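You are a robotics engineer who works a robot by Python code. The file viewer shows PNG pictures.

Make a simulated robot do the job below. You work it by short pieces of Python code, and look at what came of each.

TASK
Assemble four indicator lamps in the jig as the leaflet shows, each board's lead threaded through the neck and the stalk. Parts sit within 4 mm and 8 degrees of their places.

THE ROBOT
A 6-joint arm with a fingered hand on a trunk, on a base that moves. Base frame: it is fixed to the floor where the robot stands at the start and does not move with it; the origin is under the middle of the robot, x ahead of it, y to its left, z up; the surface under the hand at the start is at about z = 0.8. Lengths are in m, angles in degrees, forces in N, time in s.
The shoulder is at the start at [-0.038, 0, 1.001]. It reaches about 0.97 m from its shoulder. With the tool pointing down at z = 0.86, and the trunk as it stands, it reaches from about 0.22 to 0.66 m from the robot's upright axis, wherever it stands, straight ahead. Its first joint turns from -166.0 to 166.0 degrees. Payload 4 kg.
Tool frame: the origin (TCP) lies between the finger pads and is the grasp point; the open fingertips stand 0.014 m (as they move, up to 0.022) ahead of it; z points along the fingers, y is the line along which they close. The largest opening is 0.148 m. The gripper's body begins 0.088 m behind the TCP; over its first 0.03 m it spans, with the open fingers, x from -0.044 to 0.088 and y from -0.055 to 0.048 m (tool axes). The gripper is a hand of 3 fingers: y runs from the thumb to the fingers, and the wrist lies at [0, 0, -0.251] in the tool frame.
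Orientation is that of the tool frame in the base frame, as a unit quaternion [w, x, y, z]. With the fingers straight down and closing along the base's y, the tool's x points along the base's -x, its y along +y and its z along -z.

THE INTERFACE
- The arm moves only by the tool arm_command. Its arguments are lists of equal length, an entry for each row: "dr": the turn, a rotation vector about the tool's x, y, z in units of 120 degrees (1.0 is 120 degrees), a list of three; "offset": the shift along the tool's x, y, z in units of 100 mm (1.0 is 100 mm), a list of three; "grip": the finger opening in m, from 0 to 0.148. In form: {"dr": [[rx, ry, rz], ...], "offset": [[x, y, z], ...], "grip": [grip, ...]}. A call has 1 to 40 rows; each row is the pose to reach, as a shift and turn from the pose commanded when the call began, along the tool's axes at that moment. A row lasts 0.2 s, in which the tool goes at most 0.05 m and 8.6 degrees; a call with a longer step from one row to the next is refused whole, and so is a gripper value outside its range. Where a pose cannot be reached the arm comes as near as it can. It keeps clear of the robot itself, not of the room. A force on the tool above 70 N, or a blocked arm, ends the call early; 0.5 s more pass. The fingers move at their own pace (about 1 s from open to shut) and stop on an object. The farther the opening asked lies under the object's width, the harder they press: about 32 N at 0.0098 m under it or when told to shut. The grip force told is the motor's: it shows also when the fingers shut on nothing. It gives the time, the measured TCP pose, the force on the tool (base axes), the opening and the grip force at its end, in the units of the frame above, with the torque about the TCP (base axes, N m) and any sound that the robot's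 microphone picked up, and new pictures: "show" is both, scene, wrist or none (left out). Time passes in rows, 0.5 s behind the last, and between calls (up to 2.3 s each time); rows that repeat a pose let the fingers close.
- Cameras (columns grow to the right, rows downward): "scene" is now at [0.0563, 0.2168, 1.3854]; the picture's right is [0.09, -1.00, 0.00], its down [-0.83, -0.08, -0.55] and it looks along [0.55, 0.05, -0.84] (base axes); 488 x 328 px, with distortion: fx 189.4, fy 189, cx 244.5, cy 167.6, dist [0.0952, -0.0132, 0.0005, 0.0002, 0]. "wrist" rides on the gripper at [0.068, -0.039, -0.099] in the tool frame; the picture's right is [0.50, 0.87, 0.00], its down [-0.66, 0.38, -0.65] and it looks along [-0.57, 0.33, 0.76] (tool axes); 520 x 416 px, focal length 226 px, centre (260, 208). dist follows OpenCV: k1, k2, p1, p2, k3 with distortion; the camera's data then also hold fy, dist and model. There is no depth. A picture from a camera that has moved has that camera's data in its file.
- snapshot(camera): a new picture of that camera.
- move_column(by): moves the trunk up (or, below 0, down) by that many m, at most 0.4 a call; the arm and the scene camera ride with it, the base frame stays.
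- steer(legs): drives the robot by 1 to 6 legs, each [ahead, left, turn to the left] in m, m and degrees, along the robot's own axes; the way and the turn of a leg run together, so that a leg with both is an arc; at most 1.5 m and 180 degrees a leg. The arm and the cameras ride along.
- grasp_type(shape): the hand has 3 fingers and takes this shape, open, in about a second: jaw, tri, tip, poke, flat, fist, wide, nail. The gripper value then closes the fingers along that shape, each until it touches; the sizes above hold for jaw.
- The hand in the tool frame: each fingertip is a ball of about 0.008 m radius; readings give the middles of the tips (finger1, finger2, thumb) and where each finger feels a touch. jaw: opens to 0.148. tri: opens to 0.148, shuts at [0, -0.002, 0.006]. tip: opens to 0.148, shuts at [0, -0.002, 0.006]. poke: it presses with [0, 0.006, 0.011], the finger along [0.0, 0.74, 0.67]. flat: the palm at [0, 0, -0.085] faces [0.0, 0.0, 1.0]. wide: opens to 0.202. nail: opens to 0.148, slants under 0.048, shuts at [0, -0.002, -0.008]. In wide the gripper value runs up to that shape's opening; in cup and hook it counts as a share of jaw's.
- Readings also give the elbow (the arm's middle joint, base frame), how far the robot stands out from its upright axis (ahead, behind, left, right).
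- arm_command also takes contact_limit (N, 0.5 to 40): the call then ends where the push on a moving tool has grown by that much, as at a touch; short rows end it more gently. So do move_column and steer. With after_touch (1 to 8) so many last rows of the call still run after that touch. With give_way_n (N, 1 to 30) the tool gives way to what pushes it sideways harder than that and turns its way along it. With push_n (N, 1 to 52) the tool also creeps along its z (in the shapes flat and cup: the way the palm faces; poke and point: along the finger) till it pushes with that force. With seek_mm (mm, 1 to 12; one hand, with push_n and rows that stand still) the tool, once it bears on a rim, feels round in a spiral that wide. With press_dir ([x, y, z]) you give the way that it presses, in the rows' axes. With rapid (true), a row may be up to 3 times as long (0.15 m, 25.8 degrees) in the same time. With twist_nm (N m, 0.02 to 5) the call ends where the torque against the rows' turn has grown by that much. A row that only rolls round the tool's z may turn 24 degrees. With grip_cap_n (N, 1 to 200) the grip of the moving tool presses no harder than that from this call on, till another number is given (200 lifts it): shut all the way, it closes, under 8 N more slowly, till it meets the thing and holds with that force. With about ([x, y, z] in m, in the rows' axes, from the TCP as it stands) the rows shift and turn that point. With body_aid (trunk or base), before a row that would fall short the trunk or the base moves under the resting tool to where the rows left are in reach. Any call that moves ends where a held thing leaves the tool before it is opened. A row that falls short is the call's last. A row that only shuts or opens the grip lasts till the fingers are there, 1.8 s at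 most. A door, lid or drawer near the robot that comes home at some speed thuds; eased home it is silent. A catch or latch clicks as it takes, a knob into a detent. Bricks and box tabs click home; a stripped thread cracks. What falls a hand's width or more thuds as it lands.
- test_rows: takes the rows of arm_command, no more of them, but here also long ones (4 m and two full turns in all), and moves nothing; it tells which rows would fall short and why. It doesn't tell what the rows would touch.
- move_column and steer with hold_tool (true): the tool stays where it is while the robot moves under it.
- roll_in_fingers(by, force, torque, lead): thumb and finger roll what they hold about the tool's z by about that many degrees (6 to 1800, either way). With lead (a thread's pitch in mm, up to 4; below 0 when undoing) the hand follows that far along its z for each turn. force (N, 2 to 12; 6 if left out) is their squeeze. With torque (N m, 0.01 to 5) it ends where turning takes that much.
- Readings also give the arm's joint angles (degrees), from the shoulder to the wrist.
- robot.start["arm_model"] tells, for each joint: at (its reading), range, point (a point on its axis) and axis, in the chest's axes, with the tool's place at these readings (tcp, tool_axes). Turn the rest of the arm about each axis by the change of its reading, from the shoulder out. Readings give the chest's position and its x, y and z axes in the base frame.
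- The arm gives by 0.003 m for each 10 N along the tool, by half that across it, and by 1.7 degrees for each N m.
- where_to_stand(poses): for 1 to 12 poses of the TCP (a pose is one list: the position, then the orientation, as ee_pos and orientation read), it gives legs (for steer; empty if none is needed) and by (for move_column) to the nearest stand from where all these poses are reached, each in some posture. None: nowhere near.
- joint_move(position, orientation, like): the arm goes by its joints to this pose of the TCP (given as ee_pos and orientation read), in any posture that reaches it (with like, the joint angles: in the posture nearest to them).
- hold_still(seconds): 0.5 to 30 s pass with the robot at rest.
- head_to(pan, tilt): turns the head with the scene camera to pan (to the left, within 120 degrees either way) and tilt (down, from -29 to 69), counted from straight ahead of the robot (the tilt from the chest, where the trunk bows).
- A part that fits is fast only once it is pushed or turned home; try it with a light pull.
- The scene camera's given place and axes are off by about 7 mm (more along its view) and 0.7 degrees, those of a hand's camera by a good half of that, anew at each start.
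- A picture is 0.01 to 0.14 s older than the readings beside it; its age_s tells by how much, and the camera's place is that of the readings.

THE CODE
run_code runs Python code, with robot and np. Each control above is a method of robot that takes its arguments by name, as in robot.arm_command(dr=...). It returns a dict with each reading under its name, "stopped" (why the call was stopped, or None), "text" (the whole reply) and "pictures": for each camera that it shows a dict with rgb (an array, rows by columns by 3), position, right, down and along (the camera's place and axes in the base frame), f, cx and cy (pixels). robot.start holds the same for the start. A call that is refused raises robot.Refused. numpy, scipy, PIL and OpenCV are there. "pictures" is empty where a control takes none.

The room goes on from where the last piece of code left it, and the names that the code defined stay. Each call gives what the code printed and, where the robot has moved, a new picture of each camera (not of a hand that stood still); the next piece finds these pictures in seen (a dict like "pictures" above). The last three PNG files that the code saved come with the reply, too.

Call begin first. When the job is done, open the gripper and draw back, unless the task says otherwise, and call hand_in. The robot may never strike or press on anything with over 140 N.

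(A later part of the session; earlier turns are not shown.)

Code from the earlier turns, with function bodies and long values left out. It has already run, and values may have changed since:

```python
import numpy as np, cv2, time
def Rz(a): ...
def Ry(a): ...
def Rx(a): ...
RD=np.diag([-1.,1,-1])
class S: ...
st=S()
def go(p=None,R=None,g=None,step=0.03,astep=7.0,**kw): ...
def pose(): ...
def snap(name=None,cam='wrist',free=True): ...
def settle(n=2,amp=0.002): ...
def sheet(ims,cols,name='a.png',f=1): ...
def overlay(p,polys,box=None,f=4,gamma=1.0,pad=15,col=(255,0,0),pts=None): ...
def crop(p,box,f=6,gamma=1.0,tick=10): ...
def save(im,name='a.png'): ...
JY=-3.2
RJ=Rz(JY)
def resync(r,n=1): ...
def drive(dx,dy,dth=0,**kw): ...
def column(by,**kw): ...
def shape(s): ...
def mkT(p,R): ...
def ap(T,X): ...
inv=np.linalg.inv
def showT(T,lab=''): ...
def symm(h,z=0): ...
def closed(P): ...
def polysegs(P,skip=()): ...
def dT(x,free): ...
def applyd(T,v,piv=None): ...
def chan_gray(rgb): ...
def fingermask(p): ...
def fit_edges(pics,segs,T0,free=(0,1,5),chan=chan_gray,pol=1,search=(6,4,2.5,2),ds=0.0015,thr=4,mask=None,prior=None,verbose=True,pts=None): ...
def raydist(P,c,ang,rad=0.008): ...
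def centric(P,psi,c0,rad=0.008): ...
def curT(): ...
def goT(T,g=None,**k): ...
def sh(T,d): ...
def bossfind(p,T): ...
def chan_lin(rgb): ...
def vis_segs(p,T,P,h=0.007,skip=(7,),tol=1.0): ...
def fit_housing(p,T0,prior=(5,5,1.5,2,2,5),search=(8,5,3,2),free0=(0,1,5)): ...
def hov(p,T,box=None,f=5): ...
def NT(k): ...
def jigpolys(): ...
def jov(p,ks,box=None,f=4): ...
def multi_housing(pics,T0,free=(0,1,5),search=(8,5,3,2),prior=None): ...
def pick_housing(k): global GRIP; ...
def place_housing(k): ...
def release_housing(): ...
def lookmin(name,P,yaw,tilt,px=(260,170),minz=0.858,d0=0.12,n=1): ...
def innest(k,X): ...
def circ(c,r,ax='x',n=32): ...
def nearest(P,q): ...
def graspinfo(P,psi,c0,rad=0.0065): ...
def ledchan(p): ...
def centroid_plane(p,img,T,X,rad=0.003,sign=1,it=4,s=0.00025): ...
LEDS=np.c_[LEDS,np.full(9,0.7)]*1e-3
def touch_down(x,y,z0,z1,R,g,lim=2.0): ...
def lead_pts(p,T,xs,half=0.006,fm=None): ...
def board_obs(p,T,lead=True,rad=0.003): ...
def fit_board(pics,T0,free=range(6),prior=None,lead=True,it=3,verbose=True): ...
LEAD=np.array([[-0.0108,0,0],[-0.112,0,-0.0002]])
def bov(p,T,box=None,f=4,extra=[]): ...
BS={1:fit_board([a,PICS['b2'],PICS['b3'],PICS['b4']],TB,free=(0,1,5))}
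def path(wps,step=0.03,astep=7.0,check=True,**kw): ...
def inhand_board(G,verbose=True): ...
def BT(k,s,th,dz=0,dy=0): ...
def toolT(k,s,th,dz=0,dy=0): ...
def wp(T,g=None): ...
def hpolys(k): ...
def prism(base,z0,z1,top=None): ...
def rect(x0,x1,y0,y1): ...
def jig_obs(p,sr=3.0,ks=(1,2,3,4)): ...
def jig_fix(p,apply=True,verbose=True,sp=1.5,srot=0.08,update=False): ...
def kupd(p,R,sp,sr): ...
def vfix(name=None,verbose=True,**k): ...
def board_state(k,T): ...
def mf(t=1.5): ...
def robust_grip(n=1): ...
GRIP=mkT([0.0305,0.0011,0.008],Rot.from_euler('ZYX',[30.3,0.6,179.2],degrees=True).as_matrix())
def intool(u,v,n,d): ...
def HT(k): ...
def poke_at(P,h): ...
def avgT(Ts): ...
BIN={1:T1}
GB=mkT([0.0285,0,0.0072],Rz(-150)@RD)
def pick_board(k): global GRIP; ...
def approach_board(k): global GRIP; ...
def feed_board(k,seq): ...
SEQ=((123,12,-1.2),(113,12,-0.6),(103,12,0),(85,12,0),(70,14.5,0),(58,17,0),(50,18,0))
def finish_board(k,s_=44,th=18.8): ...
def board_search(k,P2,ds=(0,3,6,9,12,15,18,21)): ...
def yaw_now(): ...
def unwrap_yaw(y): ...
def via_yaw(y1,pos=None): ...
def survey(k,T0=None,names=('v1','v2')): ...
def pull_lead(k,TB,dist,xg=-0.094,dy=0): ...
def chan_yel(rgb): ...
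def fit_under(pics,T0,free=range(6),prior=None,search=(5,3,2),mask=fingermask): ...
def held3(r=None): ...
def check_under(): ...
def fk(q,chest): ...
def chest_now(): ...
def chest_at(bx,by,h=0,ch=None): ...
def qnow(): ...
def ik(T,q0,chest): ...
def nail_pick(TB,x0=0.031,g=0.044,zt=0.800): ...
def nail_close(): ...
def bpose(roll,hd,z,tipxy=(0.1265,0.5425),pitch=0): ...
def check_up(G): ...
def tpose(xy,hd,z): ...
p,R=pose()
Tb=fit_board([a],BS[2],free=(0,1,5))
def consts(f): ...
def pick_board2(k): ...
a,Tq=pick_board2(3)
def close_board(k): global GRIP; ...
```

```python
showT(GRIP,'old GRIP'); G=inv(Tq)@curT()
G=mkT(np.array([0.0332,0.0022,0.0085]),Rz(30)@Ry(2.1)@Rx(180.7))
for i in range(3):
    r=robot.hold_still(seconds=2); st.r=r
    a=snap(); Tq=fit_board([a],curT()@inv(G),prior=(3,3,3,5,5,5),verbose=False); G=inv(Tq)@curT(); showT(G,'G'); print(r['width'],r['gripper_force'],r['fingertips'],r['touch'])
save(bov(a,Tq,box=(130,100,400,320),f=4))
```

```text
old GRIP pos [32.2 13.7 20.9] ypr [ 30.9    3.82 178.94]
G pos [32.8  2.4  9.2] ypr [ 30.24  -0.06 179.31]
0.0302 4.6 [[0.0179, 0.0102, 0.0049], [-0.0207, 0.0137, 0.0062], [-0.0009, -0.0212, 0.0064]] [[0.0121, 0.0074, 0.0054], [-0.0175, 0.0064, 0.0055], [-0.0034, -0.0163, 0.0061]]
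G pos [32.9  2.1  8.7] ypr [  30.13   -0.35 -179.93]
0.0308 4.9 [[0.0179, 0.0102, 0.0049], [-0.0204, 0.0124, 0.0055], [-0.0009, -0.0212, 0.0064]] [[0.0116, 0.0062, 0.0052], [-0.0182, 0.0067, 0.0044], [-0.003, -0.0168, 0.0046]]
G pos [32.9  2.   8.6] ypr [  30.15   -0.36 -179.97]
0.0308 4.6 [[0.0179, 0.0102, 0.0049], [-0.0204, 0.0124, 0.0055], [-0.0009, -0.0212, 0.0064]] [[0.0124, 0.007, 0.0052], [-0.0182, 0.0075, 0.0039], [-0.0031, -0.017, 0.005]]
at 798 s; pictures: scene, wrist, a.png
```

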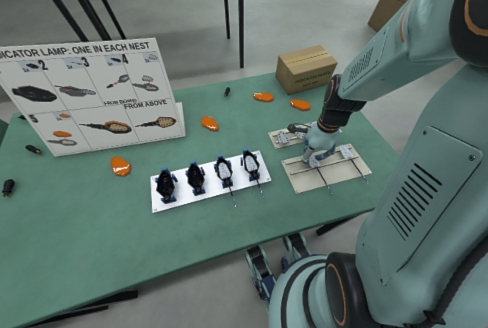

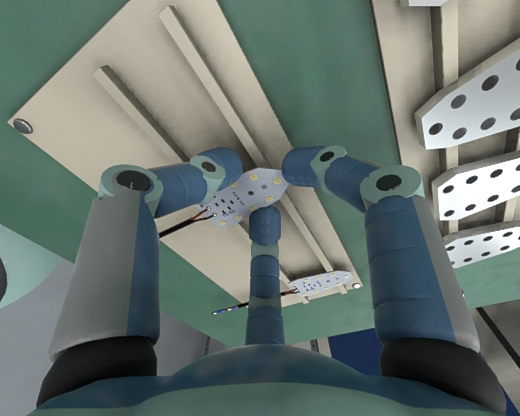

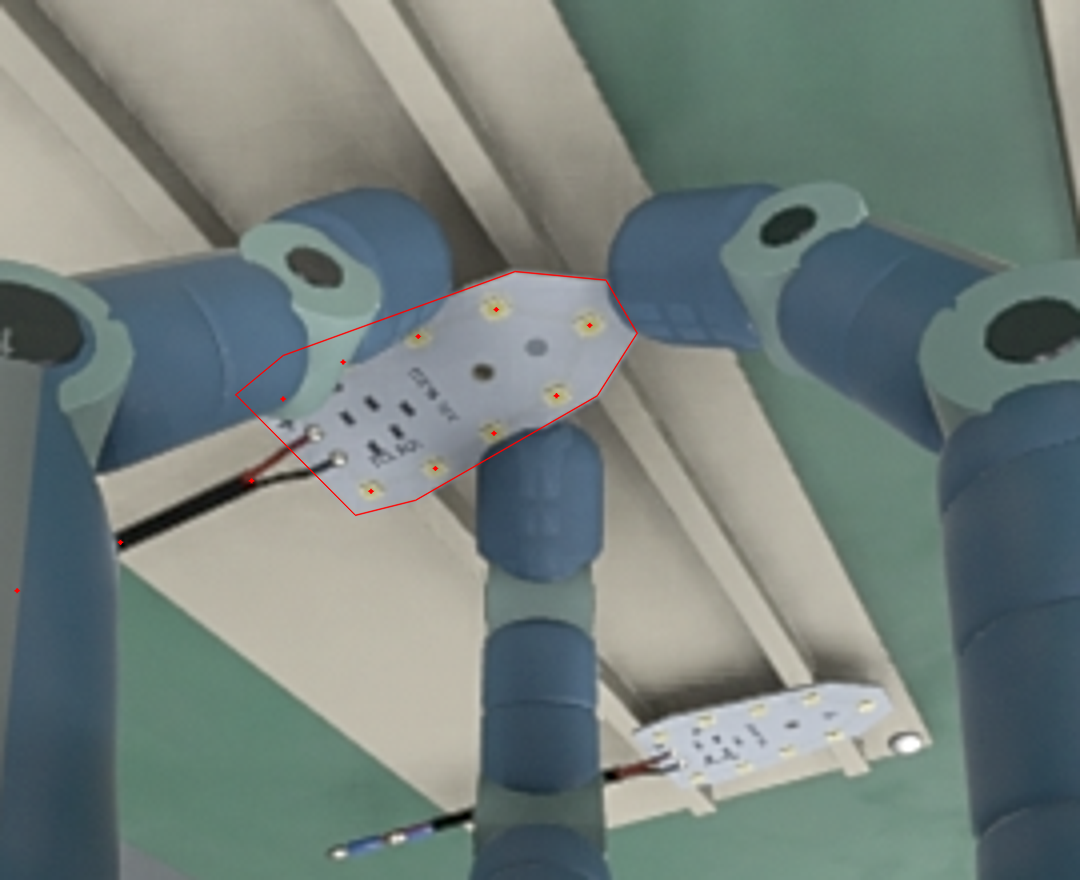

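```python
def lift_board(G):
    global GRIP
    Gs=[]
    for dz,s_ in ((0.03,0.008),(0.06,0.012)):
        p,R=pose(); go(p+[0,0,dz],R,0,step=s_,quiet=True); snap()
        a=snap(); Tq=fit_board([a],curT()@inv(G),prior=(3,3,3,5,5,5),verbose=False); G2=inv(Tq)@curT(); showT(G2,'G'); Gs.append(G2)
        assert held3() and np.linalg.norm(G2[:3,3]-G[:3,3])<0.0015
    GRIP=avgT(Gs); print(pose()[0])
lift_board(G)
p,R=pose(); go(np.r_[p[:2],0.935],R,0,step=0.012,quiet=True)
o=approach_board(3)
print(type(o),held3()); showT(GRIP,'GRIP')
a=vfix(); Tq=fit_board([a],curT()@inv(GRIP),prior=(2,2,2,2,2,2)); print(board_state(3,Tq))
save(overlay(a,hpolys(3)+[ap(Tq,LEAD)],box=(100,110,360,300),f=5,gamma=0.6))
```

```text
G pos [32.9  2.1  8.8] ypr [  30.14   -0.49 -179.69]
G pos [33.5  2.6  9.2] ypr [  31.16    0.11 -179.32]
[ 0.3173 -0.1205  0.9185]
board fit [-0.06 -0.66 -0.58 -0.11 -0.63  0.44] leds [7] lead [5] rms 0.26
tool in board pos [33.5  2.7  9.2] ypr [  30.21    0.37 -179.19]
   lead tip in tool [-127.   -70.7   11.2]
board fit [-0.11 -0.73 -0.67 -0.03 -0.61  0.46] leds [7] lead [5] rms 0.26
tool in board pos [33.5  2.8  9.3] ypr [  30.2     0.38 -179.28]
   lead tip in tool [-127.1  -70.6   11.2]
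jig_fix [-1.12  1.2   0.43  0.02 -0.14  0.09] n 184 med 0.21 sd [0.41 0.27 0.59]
jig_fix [ 0.44  0.49 -0.17  0.01 -0.07 -0.09] n 173 med 0.21 sd [0.27 0.24 0.47]
<class 'NoneType'> True
GRIP pos [33.4  2.6  9.1] ypr [  30.35    0.19 -179.32]
jig_fix [-0.04 -0.03  0.08  0.01 -0.04 -0.01] n 170 med 0.19 sd [0.23 0.21 0.39]
board fit [-0.09 -0.27 -0.28  0.04 -0.28  0.25] leds [7] lead [0] rms 0.25
   s 135.5 th 12.4 yaw 0.1 roll 0.1 at bore dy -0.0 dz -2.4
None
at 811 s; pictures: scene, wrist, a.png
```

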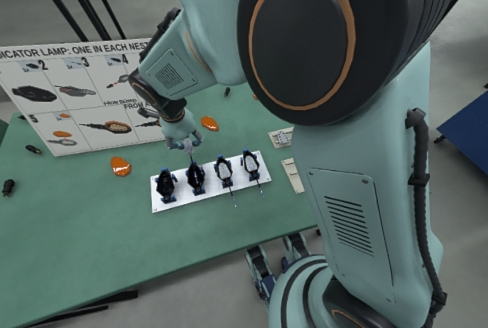

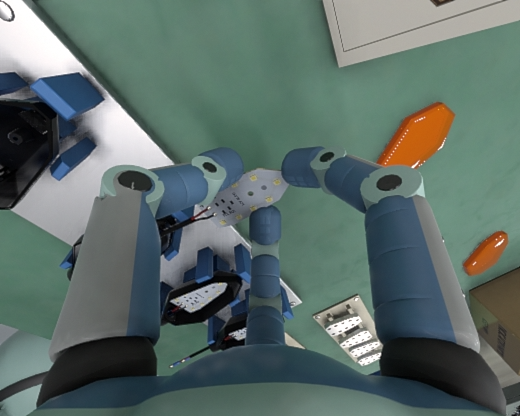

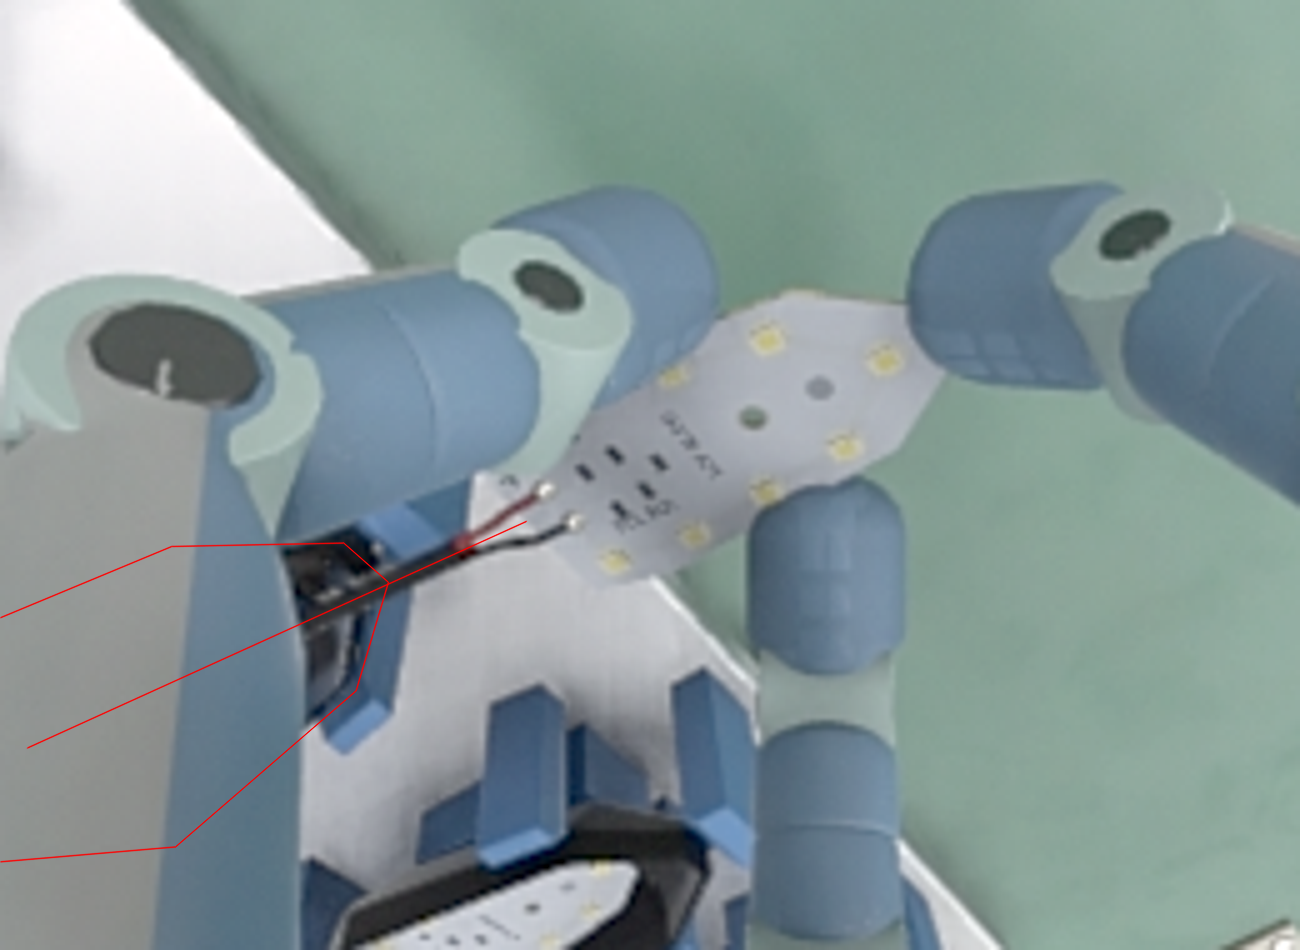

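```python
for g_ in (G,GRIP): print((ap(inv(g_),LEAD)[1]*1e3).round(1), innest(3,ap(curT()@inv(g_),LEAD)[1]))
GRIP=avgT([G,GRIP,GRIP])
o=feed_board(3,SEQ[:3]); print(type(o))
if isinstance(o,list): sheet(o[-2:],1,'a.png')
elif isinstance(o,np.ndarray): save(o)
```

```text
[-126.4  -71.     8.1] [-29.5   0.9  43.6]
[-126.8  -71.1   10.6] [-29.4   0.8  41.1]
jig_fix [-1.06 -0.25  0.61  0.02  0.01 -0.01] n 183 med 0.22 sd [0.18 0.19 0.32]
   s 122.0 th 12.5 yaw 0.2 roll -0.1 at bore dy -1.2 dz -2.2
   grip change 0.7 0.6
jig_fix [ 0.64  0.34 -0.5   0.02 -0.02  0.  ] n 165 med 0.2 sd [0.18 0.18 0.33]
   s 113.7 th 12.6 yaw 0.1 roll 0.1 at bore dy -0.4 dz -3.0
   grip change 0.7 0.6
jig_fix [ 0.06 -0.92  0.29  0.   -0.   -0.04] n 198 med 0.19 sd [0.15 0.16 0.28]
   s 102.9 th 12.0 yaw 0.0 roll 0.2 at bore dy -1.3 dz -0.0
   grip change 0.5 0.2
<class 'tuple'>
at 816 s; pictures: scene, wrist
```

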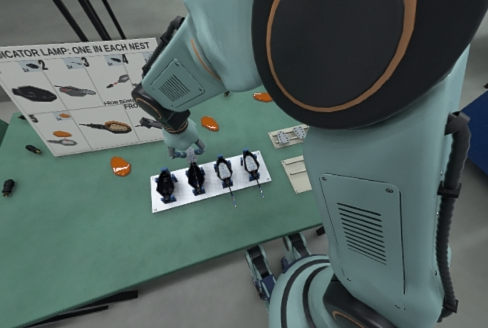

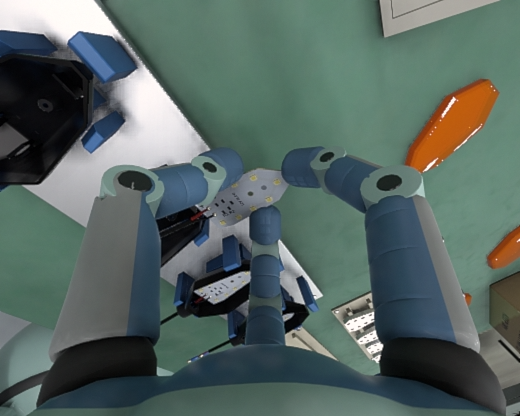

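```python
o=feed_board(3,SEQ[3:]); print([type(x) for x in o],held3())
for x in o:
    if isinstance(x,np.ndarray) and x.ndim==3: save(x)
s_=snap(cam='scene'); save(crop(s_,(150,130,280,230),f=8),'b.png')
```

```text
jig_fix [ 0.15 -0.25  0.21 -0.   -0.01 -0.02] n 227 med 0.19 sd [0.13 0.14 0.25]
   s 84.5 th 11.8 yaw -0.7 roll -0.4 at bore dy 0.7 dz -0.2
   grip change 1.2 0.9
HALT
[<class 'numpy.ndarray'>, <class 'numpy.ndarray'>] True
at 819 s; pictures: scene, wrist, a.png, b.png
```

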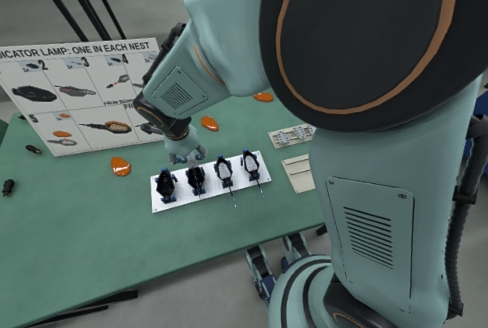

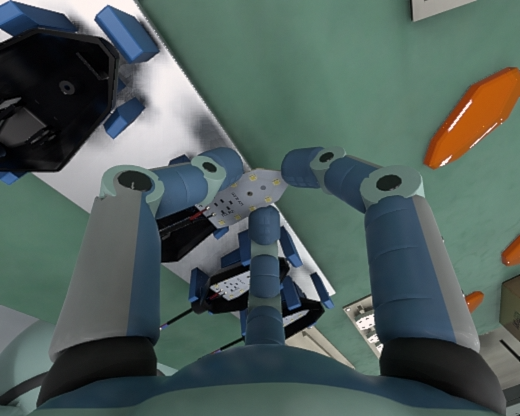

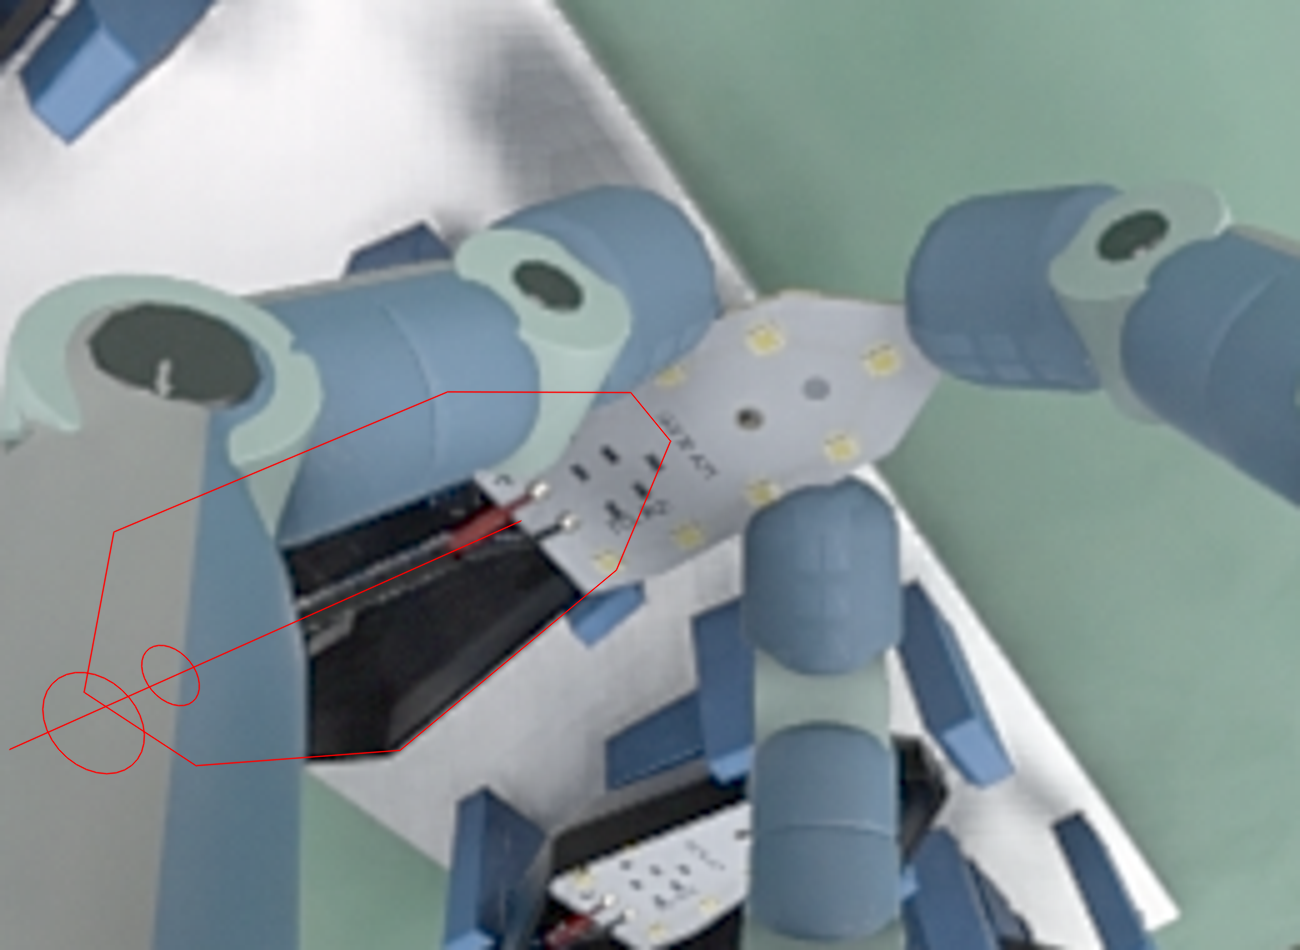

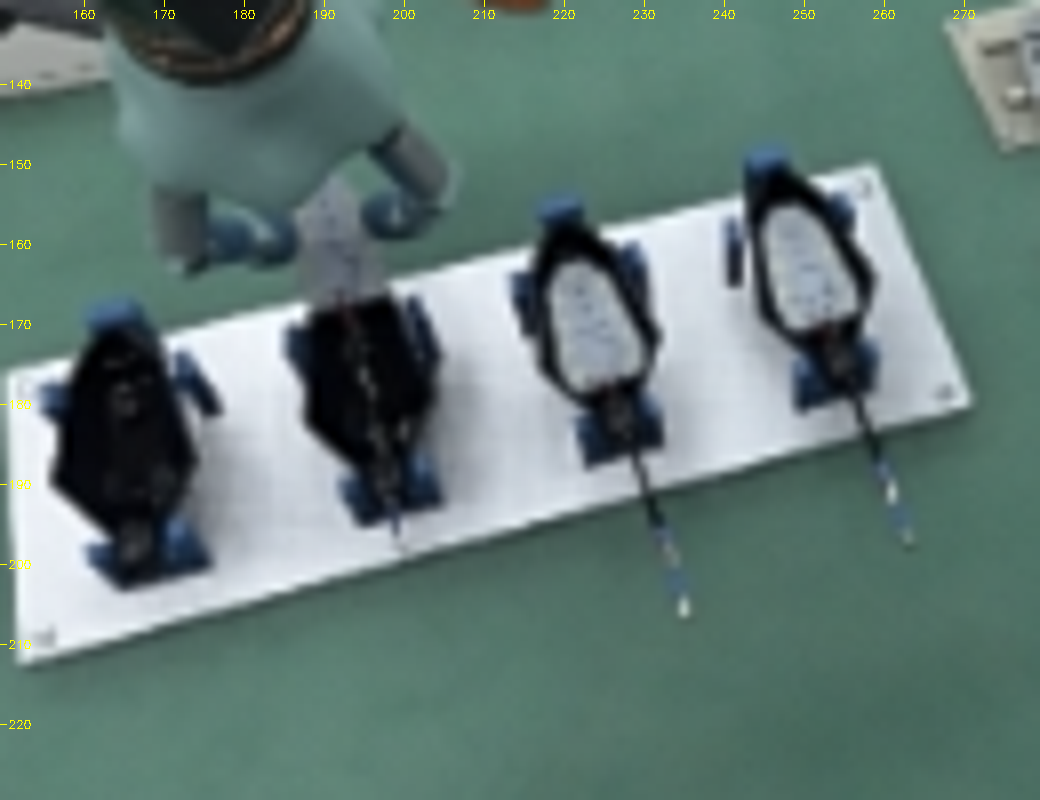

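```python
a=snap(); Tq=fit_board([a],curT()@inv(GRIP),prior=(1,1,1,0.7,0.7,0.7)); G2=inv(Tq)@curT(); showT(G2); showT(GRIP); print(st.r['touch'],st.r['width'])
GRIP=G2
o=feed_board(3,SEQ[4:]); print(held3())
save(o[-1])
```

```text
board fit [-0.52  0.24 -0.16  0.12 -0.19 -0.39] leds [7] lead [0] rms 0.28
 pos [33.8  2.5  8.9] ypr [  30.7     0.18 -179.48]
 pos [33.2  2.4  9. ] ypr [  30.29    0.01 -179.54]
[[0.0111, 0.0065, 0.0045], [-0.018, 0.007, 0.0052], [-0.0033, -0.0169, 0.0059]] 0.0302
jig_fix [-0.86  0.17 -0.14  0.17  0.05 -0.  ] n 317 med 0.22 sd [0.16 0.27 0.39]
   s 69.2 th 14.4 yaw 0.6 roll -0.4 at bore dy -1.2 dz -0.3
   grip change 0.6 0.7
jig_fix [ 0.52  0.17 -0.12 -0.02  0.06  0.03] n 294 med 0.24 sd [0.21 0.16 0.42]
   s 58.4 th 16.5 yaw 0.7 roll -0.4 at bore dy -1.1 dz 0.1
   grip change 0.5 0.8
jig_fix [-0.65 -0.69 -0.4  -0.03 -0.19  0.03] n 262 med 0.22 sd [0.29 0.14 0.43]
   s 49.3 th 17.7 yaw 0.2 roll -0.2 at bore dy -1.3 dz -0.3
   grip change 0.6 0.5
True
Traceback (most recent call last):
  File "code123", line 4, in <module>
    save(o[-1])
    ~~~~^^^^^^^
OSError: cannot write mode F as PNG
at 826 s; pictures: scene, wrist
```

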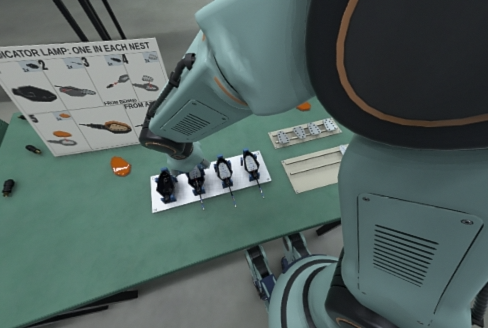

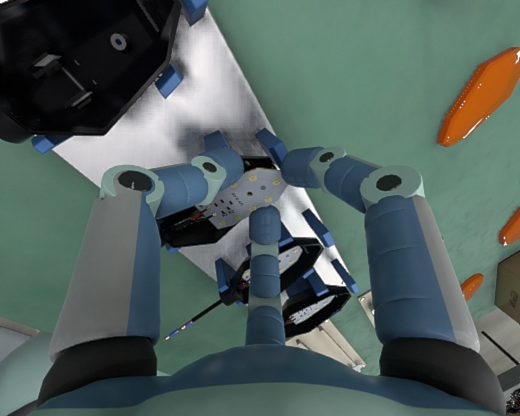

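```python
o=finish_board(3); print(type(o), [type(x) for x in o] if isinstance(o,(list,tuple)) else '')
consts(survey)
```

```text
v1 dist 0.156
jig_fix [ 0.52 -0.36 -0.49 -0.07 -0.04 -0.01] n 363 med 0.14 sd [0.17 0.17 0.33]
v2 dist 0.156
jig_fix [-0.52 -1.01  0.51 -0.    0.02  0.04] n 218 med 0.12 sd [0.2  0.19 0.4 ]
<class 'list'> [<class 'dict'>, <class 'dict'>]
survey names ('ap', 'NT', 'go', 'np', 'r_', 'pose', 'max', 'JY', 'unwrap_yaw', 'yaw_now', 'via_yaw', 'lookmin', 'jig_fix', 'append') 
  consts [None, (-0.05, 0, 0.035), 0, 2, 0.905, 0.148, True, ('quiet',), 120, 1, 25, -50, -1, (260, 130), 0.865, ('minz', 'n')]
at 841 s; pictures: scene, wrist
```

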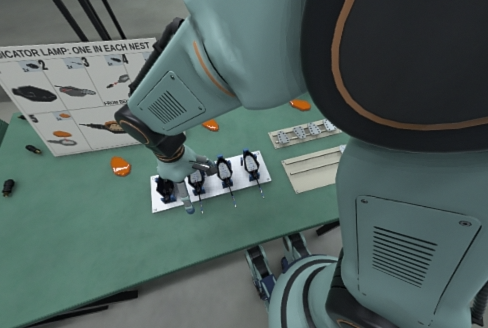

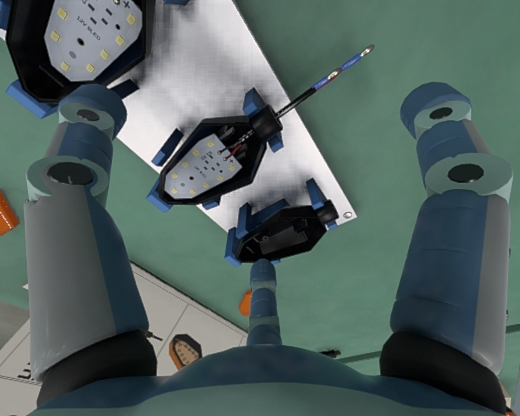

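```python
P2=o
TB3=board_search(3,P2)
sheet([bov(p_,TB3,f=4) for p_ in P2],2)
```

```text
board fit [-0.51 -0.01  0.34  0.09 -0.18 -0.6 ] leds [9, 9] lead [8, 7] rms 0.08
board in housing pos [11.5 -0.  -8.1] ypr [-0.61 -5.68  0.1 ]
at 841 s; pictures: none, as the robot has not moved
```

```python
def pull_lead2(k,TB,dist,xg=-0.094):
    st.frozen=False
    Lz=LEAD[0][2]
    Pl=np.ravel(ap(TB,[xg,0,Lz])); Rg=Rz(JY)@RD
    Tg=mkT(Pl+RJ@[0,0.0022,0.0072],Rg)
    p,R=pose(); go(np.r_[p[:2],max(p[2],0.90)],None,0.024,quiet=True)
    via_yaw(JY,Tg[:3,3]+[0,0,0.07])
    goT(sh(Tg,(0,0,0.02)),0.024,quiet=True); snap(); a=vfix()
    r=goT(Tg,0.024,step=0.005,contact_limit=2.5,quiet=True); assert not r['stopped']
    a=vfix(); r=goT(Tg,0.024,quiet=True)
    r=go(g=0.0,grip_cap_n=8); 
    if not (r.get('touch') and sum(x is not None for x in r['touch'])>=2): print('NOT HELD'); return a
    p,R=pose(); Rh=HT(k); tgt=np.ravel(ap(Rh,[np.ravel(ap(inv(Rh),Pl))[0]-dist,0,-0.0098]))+RJ@[0,0.0022,0.0072]
    print('move',(RJ.T@(tgt-p)*1e3).round(1)); tgt[2]=p[2]+np.clip(tgt[2]-p[2],-0.001,0.006)
    r=go(tgt,R,0,step=0.0015,contact_limit=3); mf(1.0); b=snap()
    go(g=0.026,quiet=True); p,R=pose(); go(p+[0,0,0.04],R,0.026,step=0.008,quiet=True); st.frozen=False
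    return a
print(LEAD, np.ravel(ap(inv(HT(3))@TB3,[-0.094,0,LEAD[0][2]]))); showT(inv(HT(2))@BIN[2]); print(np.ravel(ap(inv(HT(2))@BIN[2],[-0.094,0,LEAD[0][2]])))
```

```text
[[-0.0108  0.      0.    ]
 [-0.112   0.     -0.0002]] [-0.082   0.001  -0.0174]
 pos [ -0.1  -0.7 -10. ] ypr [ 2.94  0.16 -0.01]
[-0.094  -0.0055 -0.0097]
at 841 s; pictures: none, as the robot has not moved
```

```python
def pull_lead2(k,TB,dist,xg=-0.094):
    st.frozen=False
    Pl=np.ravel(ap(TB,[xg,0,0])); Rg=Rz(JY)@RD
    Tg=mkT(Pl+RJ@[0,0.0022,0.0072],Rg)
    p,R=pose(); go(np.r_[p[:2],max(p[2],0.90)],None,0.024,quiet=True)
    via_yaw(JY,Tg[:3,3]+[0,0,0.07])
    goT(sh(Tg,(0,0,0.02)),0.024,quiet=True); snap(); a=vfix()
    r=goT(Tg,0.024,step=0.005,contact_limit=2.5,quiet=True); assert not r['stopped']
    a=snap()
    r=go(g=0.0,grip_cap_n=8); b=snap()
    if not (r.get('touch') and sum(x is not None for x in r['touch'])>=2): print('NOT HELD'); return a,b
    p,R=pose()
    r=go(p+RJ@[-dist,0,0],R,0,step=0.0015,contact_limit=3); mf(1.0); b=snap()
    go(g=0.026,quiet=True); p,R=pose(); go(p+[0,0,0.04],R,0.026,step=0.008,quiet=True); st.frozen=False
    return a,b
a,b=pull_lead2(3,TB3,0.0105)
save(bov(a,TB3,box=(100,100,400,340),f=3),'b.png')
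P2=survey(3); BIN[3]=board_search(3,P2)
sheet([bov(p_,BIN[3],f=4) for p_ in P2],2)
```

```text
jig_fix [-0.41 -1.28  0.65 -0.06  0.02 -0.01] n 132 med 0.16 sd [0.2  0.24 0.3 ]
t 845.7 est [0.2631 0.2754 0.8375] ee [0.264, 0.276, 0.8386] F [-0.8, -0.3, -0.4] w 0.0052 gf 8.1 stop: None
   > mean force: [0.14, 0.04, 0.13]
   > touch: [[0.0046, 0.0011, 0.0038], [-0.0037, 0.0014, 0.0036], [-0.0001, -0.0054, 0.0034]]
t 847.4 est [0.2526 0.276  0.8375] ee [0.2539, 0.2773, 0.8372] F [0.5, -0.1, 0.2] w 0.0052 gf 7.8 stop: None
   > touch: [[0.0044, 0.0016, 0.0039], [-0.0029, 0.0023, 0.0033], [-0.0001, -0.0047, 0.0033]]
   mean F (nest axes) [ 0.05  0.04 -0.14] w 0.0052 touch [[0.0041, 0.0019, 0.0041], [-0.0027, 0.0017, 0.0031], [0.0003, -0.0046, 0.0031]]
v2 dist 0.156
jig_fix [ 0.14  0.03  0.02  0.    0.02 -0.  ] n 223 med 0.11 sd [0.2  0.18 0.38]
v1 dist 0.156
jig_fix [ 0.61  0.05 -0.47  0.04 -0.03 -0.04] n 311 med 0.11 sd [0.17 0.19 0.33]
board fit [ 1.96  1.52 -0.11 -0.05  0.14  0.03] leds [9, 9] lead [10, 11] rms 0.07
board in housing pos [ 1.9  1.6 -9.9] ypr [ 0.03  0.14 -0.06]
at 858 s; pictures: scene, wrist, b.png
```

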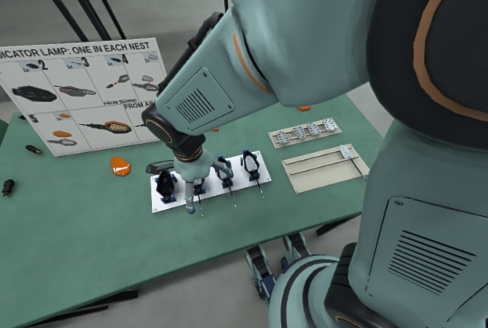

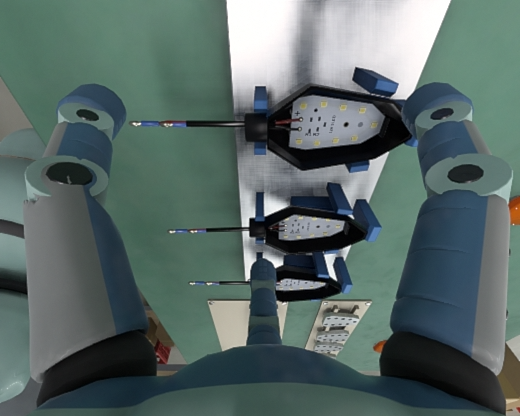

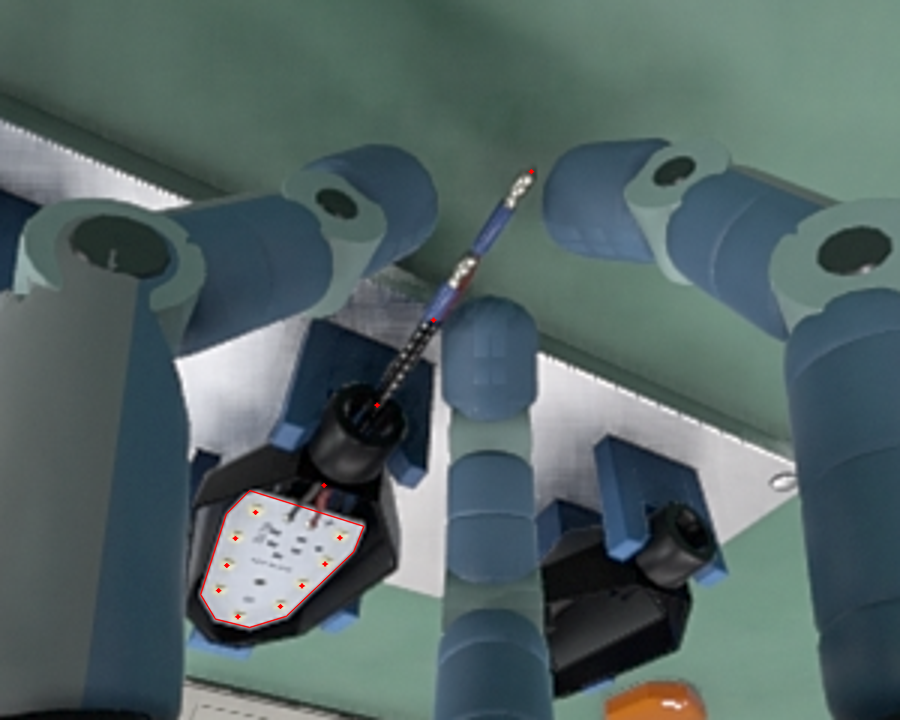

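```python
st.frozen=False
p,R=pose(); go(np.r_[p[:2],max(p[2],0.92)],R,0.048,quiet=True)
go(np.array([0.32,0.0,0.93]),(BS[4]@GB)[:3,:3],0.048,quiet=True)
a,Tq=pick_board2(4); print(st.r.get('touch'))
save(bov(a,Tq,box=(130,100,400,320),f=4))
```

```text
board fit [-1.39 -1.89  0.27] leds [9] lead [17] rms 0.26
board pos [ 280.9 -251.1  811.6] ypr [-2.93  0.    0.  ]
t 868.1 est [ 0.3093 -0.2537  0.8199] ee [0.3093, -0.2537, 0.8199] F [0.0, -0.5, 0.2] w 0.0471 gf 0.0 stop: stopped in row 8: the force on the tool changed by as much as was asked; the commanded pose now lies on the row's line, as far along as the tool got
   > stopped in row 8: the force on the tool changed by as much as was asked; the commanded pose now lies on the row's line, as far along as the tool got
t 868.5 est [ 0.3097 -0.2533  0.8205] ee [0.31, -0.253, 0.8203] F [0.3, 0.4, 0.2] w 0.0471 gf 0.2 stop: None
board fit [-0.   -0.44 -0.46  0.  ] leds [9] lead [15] rms 0.1
before pos [28.8  0.1  9.1] ypr [  29.91   -0.07 -179.9 ]
None
at 869 s; pictures: scene, wrist, a.png
```

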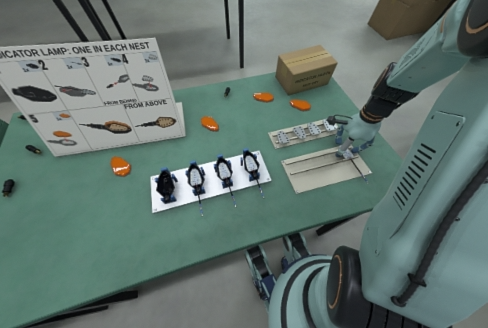

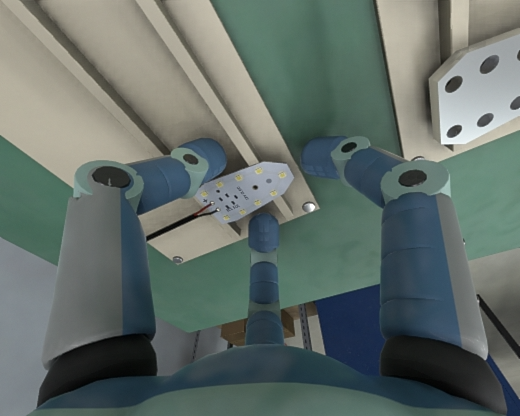

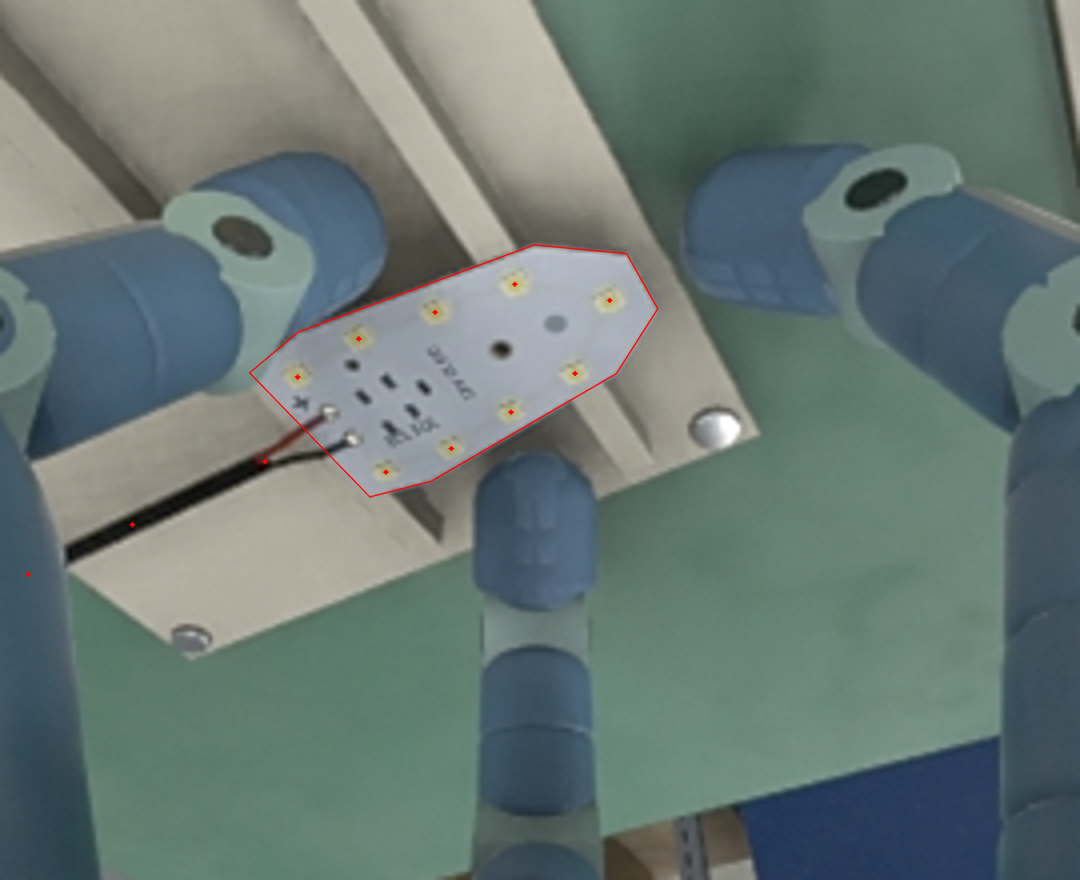

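```python
def close_board(k):
    go(None,None,0.041,quiet=True); a=snap(); Tq=fit_board([a],BS[k],free=(0,1,2,5),verbose=False); G=inv(Tq)@curT(); showT(G,'before')
    p,R=pose(); r=go(p+[0,0,0.0083-G[2,3]],R,0.041,contact_limit=2)
    r=go(g=0.0,grip_cap_n=5); print(r['fingertips'])
    a=snap(); Tq=fit_board([a],BS[k],prior=(3,3,2,3,3,3)); G=inv(Tq)@curT(); showT(G,'closed')
    assert held3() and 0.028<r['width']<0.04 and max(t[2] for t in r['touch'])<0.0105, 'bad grip'
    p,R=pose(); r=go(p+[0,0,0.010],R,0,step=0.004)
    for i in range(3):
        a=snap(); Tq=fit_board([a],curT()@inv(G),prior=(3,3,3,5,5,5),verbose=False); G=inv(Tq)@curT(); showT(G,'G'); 
        r=robot.hold_still(seconds=1.5); st.r=r; print(r['width'],r['gripper_force'],r['touch'])
    return a,Tq,G
a,Tq,G=close_board(4)
save(bov(a,Tq,box=(130,100,400,320),f=4))
```

```text
before pos [29.6  0.3  9.6] ypr [  30.02   -0.07 -179.9 ]
t 870.0 est [ 0.3098 -0.2532  0.8189] ee [0.31, -0.2539, 0.8187] F [-0.1, 0.0, -0.3] w 0.0408 gf 0.1 stop: None
t 870.9 est [ 0.3098 -0.2532  0.8189] ee [0.31, -0.2538, 0.8187] F [-0.9, -0.1, -0.6] w 0.0321 gf 4.9 stop: None
   > mean force: [0.13, 0.16, 0.02]
   > touch: [[0.0121, 0.0074, 0.0053], [-0.0183, 0.0057, 0.0064], [-0.004, -0.0176, 0.0059]]
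[[0.0174, 0.0099, 0.0051], [-0.0213, 0.0122, 0.006], [0.0006, -0.0229, 0.006]]
board fit [-3.29 -1.34 -1.18  0.6   0.24 -0.25] leds [7] lead [10] rms 0.07
closed pos [32.3  1.2  8.5] ypr [ 30.19  -0.01 179.45]
t 871.9 est [ 0.3101 -0.2529  0.8288] ee [0.3103, -0.2522, 0.8289] F [0.1, 0.3, -0.8] w 0.0307 gf 5.0 stop: None
   > touch: [[0.0108, 0.006, 0.0045], [-0.0181, 0.0066, 0.0057], [-0.0041, -0.0177, 0.0055]]
G pos [34.3  2.   9. ] ypr [  29.89    1.02 -179.52]
0.0308 5.0 [[0.0109, 0.0056, 0.0047], [-0.0182, 0.0059, 0.0046], [-0.0037, -0.018, 0.0047]]
G pos [34.3  2.   9.2] ypr [  30.47    0.39 -179.62]
0.0307 5.2 [[0.0102, 0.0062, 0.0048], [-0.0182, 0.0056, 0.0053], [-0.0037, -0.0177, 0.0053]]
G pos [34.9  3.3 10. ] ypr [  32.39    1.72 -179.59]
0.0307 5.5 [[0.0109, 0.0071, 0.0061], [-0.0179, 0.0056, 0.0057], [-0.004, -0.0178, 0.0051]]
at 876 s; pictures: scene, wrist, a.png
```

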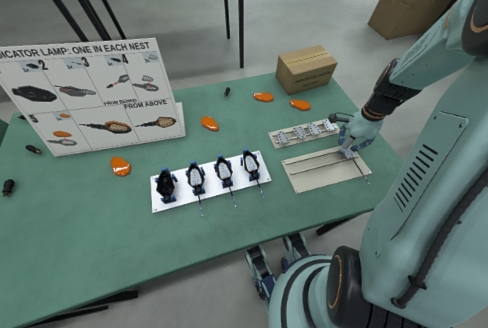

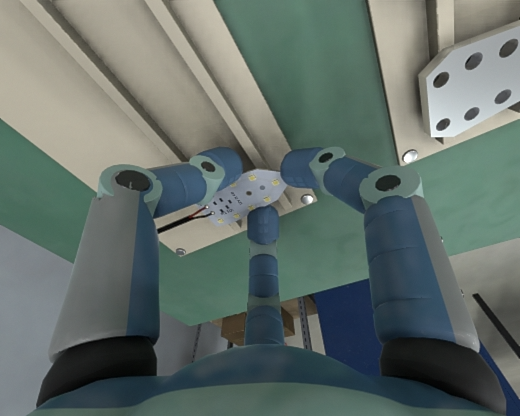

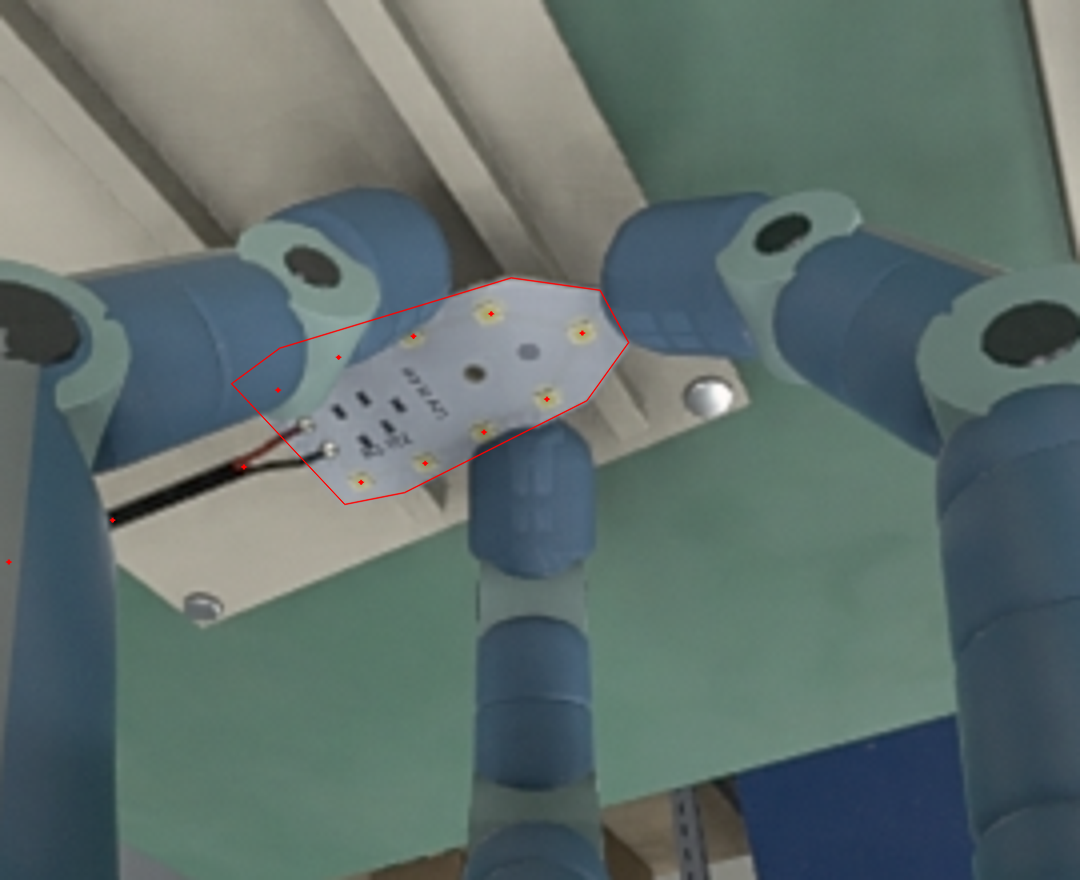

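```python
def ledpix(a,Tq):
    img=ledchan(a); o=[]
    for X in LEDS:
        _,uv,c=centroid_plane(a,img,Tq,X); o.append(np.r_[uv,c])
    return np.array(o)
L0=ledpix(a,Tq); print(L0.round(1).T)
for i in range(4):
    r=robot.hold_still(seconds=1.5); st.r=r; b=snap(); L=ledpix(b,Tq); ok=L0[:,2]>15
    Tq2=fit_board([b],curT()@inv(G),prior=(3,3,3,5,5,5),verbose=False); showT(inv(Tq2)@curT(),'G')
    print((L-L0)[ok,:2].mean(0).round(2),np.abs((L-L0)[ok,:2]).max().round(2),r['touch'])
```

```text
[[205.6 219.8 212.2 235.8 233.1 250.3 251.8 266.4 275.2]
 [205.2 219.9 185.2 215.4 184.6 207.5 177.8 199.4 182.7]
 [ 12.   37.5   1.3  33.6  31.9  34.2  54.3  46.2  52.2]]
G pos [33.8  1.9  9.6] ypr [  29.65   -0.78 -179.33]
[ 0.93 -0.16] 2.32 [[0.0105, 0.0061, 0.0046], [-0.0172, 0.0075, 0.0048], [-0.0024, -0.0181, 0.005]]
G pos [34.1  2.5 10.1] ypr [  30.23    0.39 -179.81]
[ 0.83 -0.46] 1.88 [[0.0109, 0.0061, 0.0055], [-0.018, 0.007, 0.0061], [-0.0036, -0.0181, 0.0059]]
G pos [34.   2.5 10.1] ypr [ 30.77  -0.14 179.78]
[ 0.76 -0.43] 1.93 [[0.0109, 0.0058, 0.0046], [-0.018, 0.0072, 0.007], [-0.0047, -0.0181, 0.0061]]
G pos [33.9  2.5 10. ] ypr [ 30.77  -0.14 179.76]
[ 0.78 -0.43] 1.92 [[0.0116, 0.0059, 0.0048], [-0.0181, 0.0072, 0.006], [-0.0037, -0.0182, 0.0059]]
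at 882 s; pictures: scene, wrist
```

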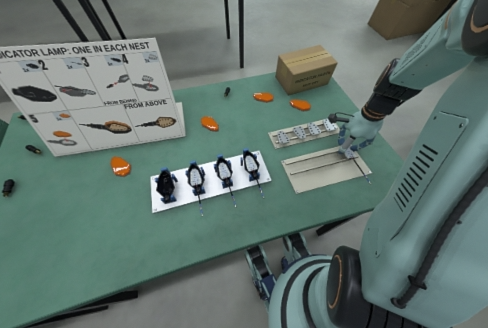

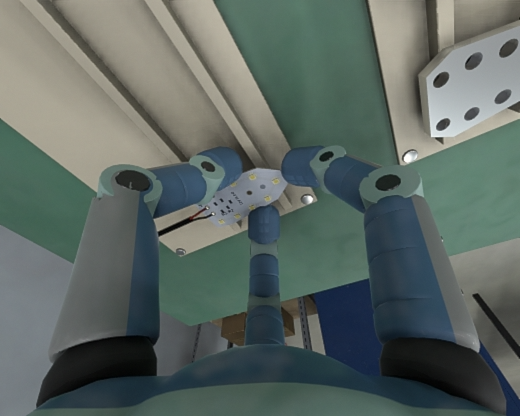

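```python
G=inv(Tq2)@curT()
Tt=BS[4].copy(); Tt[:3,3]+=RJ@[-0.0005,0.003,0.0003]
Tt2=Tt@G; Tt2[:3,:3]=(BS[4]@GB)[:3,:3]; Tt2[:3,3]=np.ravel(ap(Tt,[0.030,0.001,0.0100]))
r=goT(Tt2,0,step=0.003,contact_limit=2)
p,R=pose(); path([(p,R,g) for g in (0.034,0.038,0.042,0.042)],quiet=True)
a=snap(); Tq=fit_board([a],Tt@mkT(np.array([-0.004,-0.001,0]),np.eye(3)),free=(0,1,2,5)); G=inv(Tq)@curT(); showT(G,'open'); showT(inv(BS[4])@Tq,'board vs old')
save(bov(a,Tq,box=(130,100,400,320),f=4))
```

```text
t 883.3 est [ 0.3107 -0.2488  0.8219] ee [0.3111, -0.2497, 0.8219] F [0.6, -0.4, 0.5] w 0.0304 gf 5.4 stop: None
   > touch: [[0.0113, 0.0063, 0.0042], [-0.018, 0.0069, 0.006], [-0.004, -0.0182, 0.0054]]
board fit [ 0.49  0.11 -1.51  1.19] leds [9] lead [13] rms 0.14
open pos [33.8  0.9 11.6] ypr [  28.81   -0.08 -179.95]
board vs old pos [-4.   2.1 -1.2] ypr [1.19 0.   0.  ]
at 885 s; pictures: scene, wrist, a.png
```

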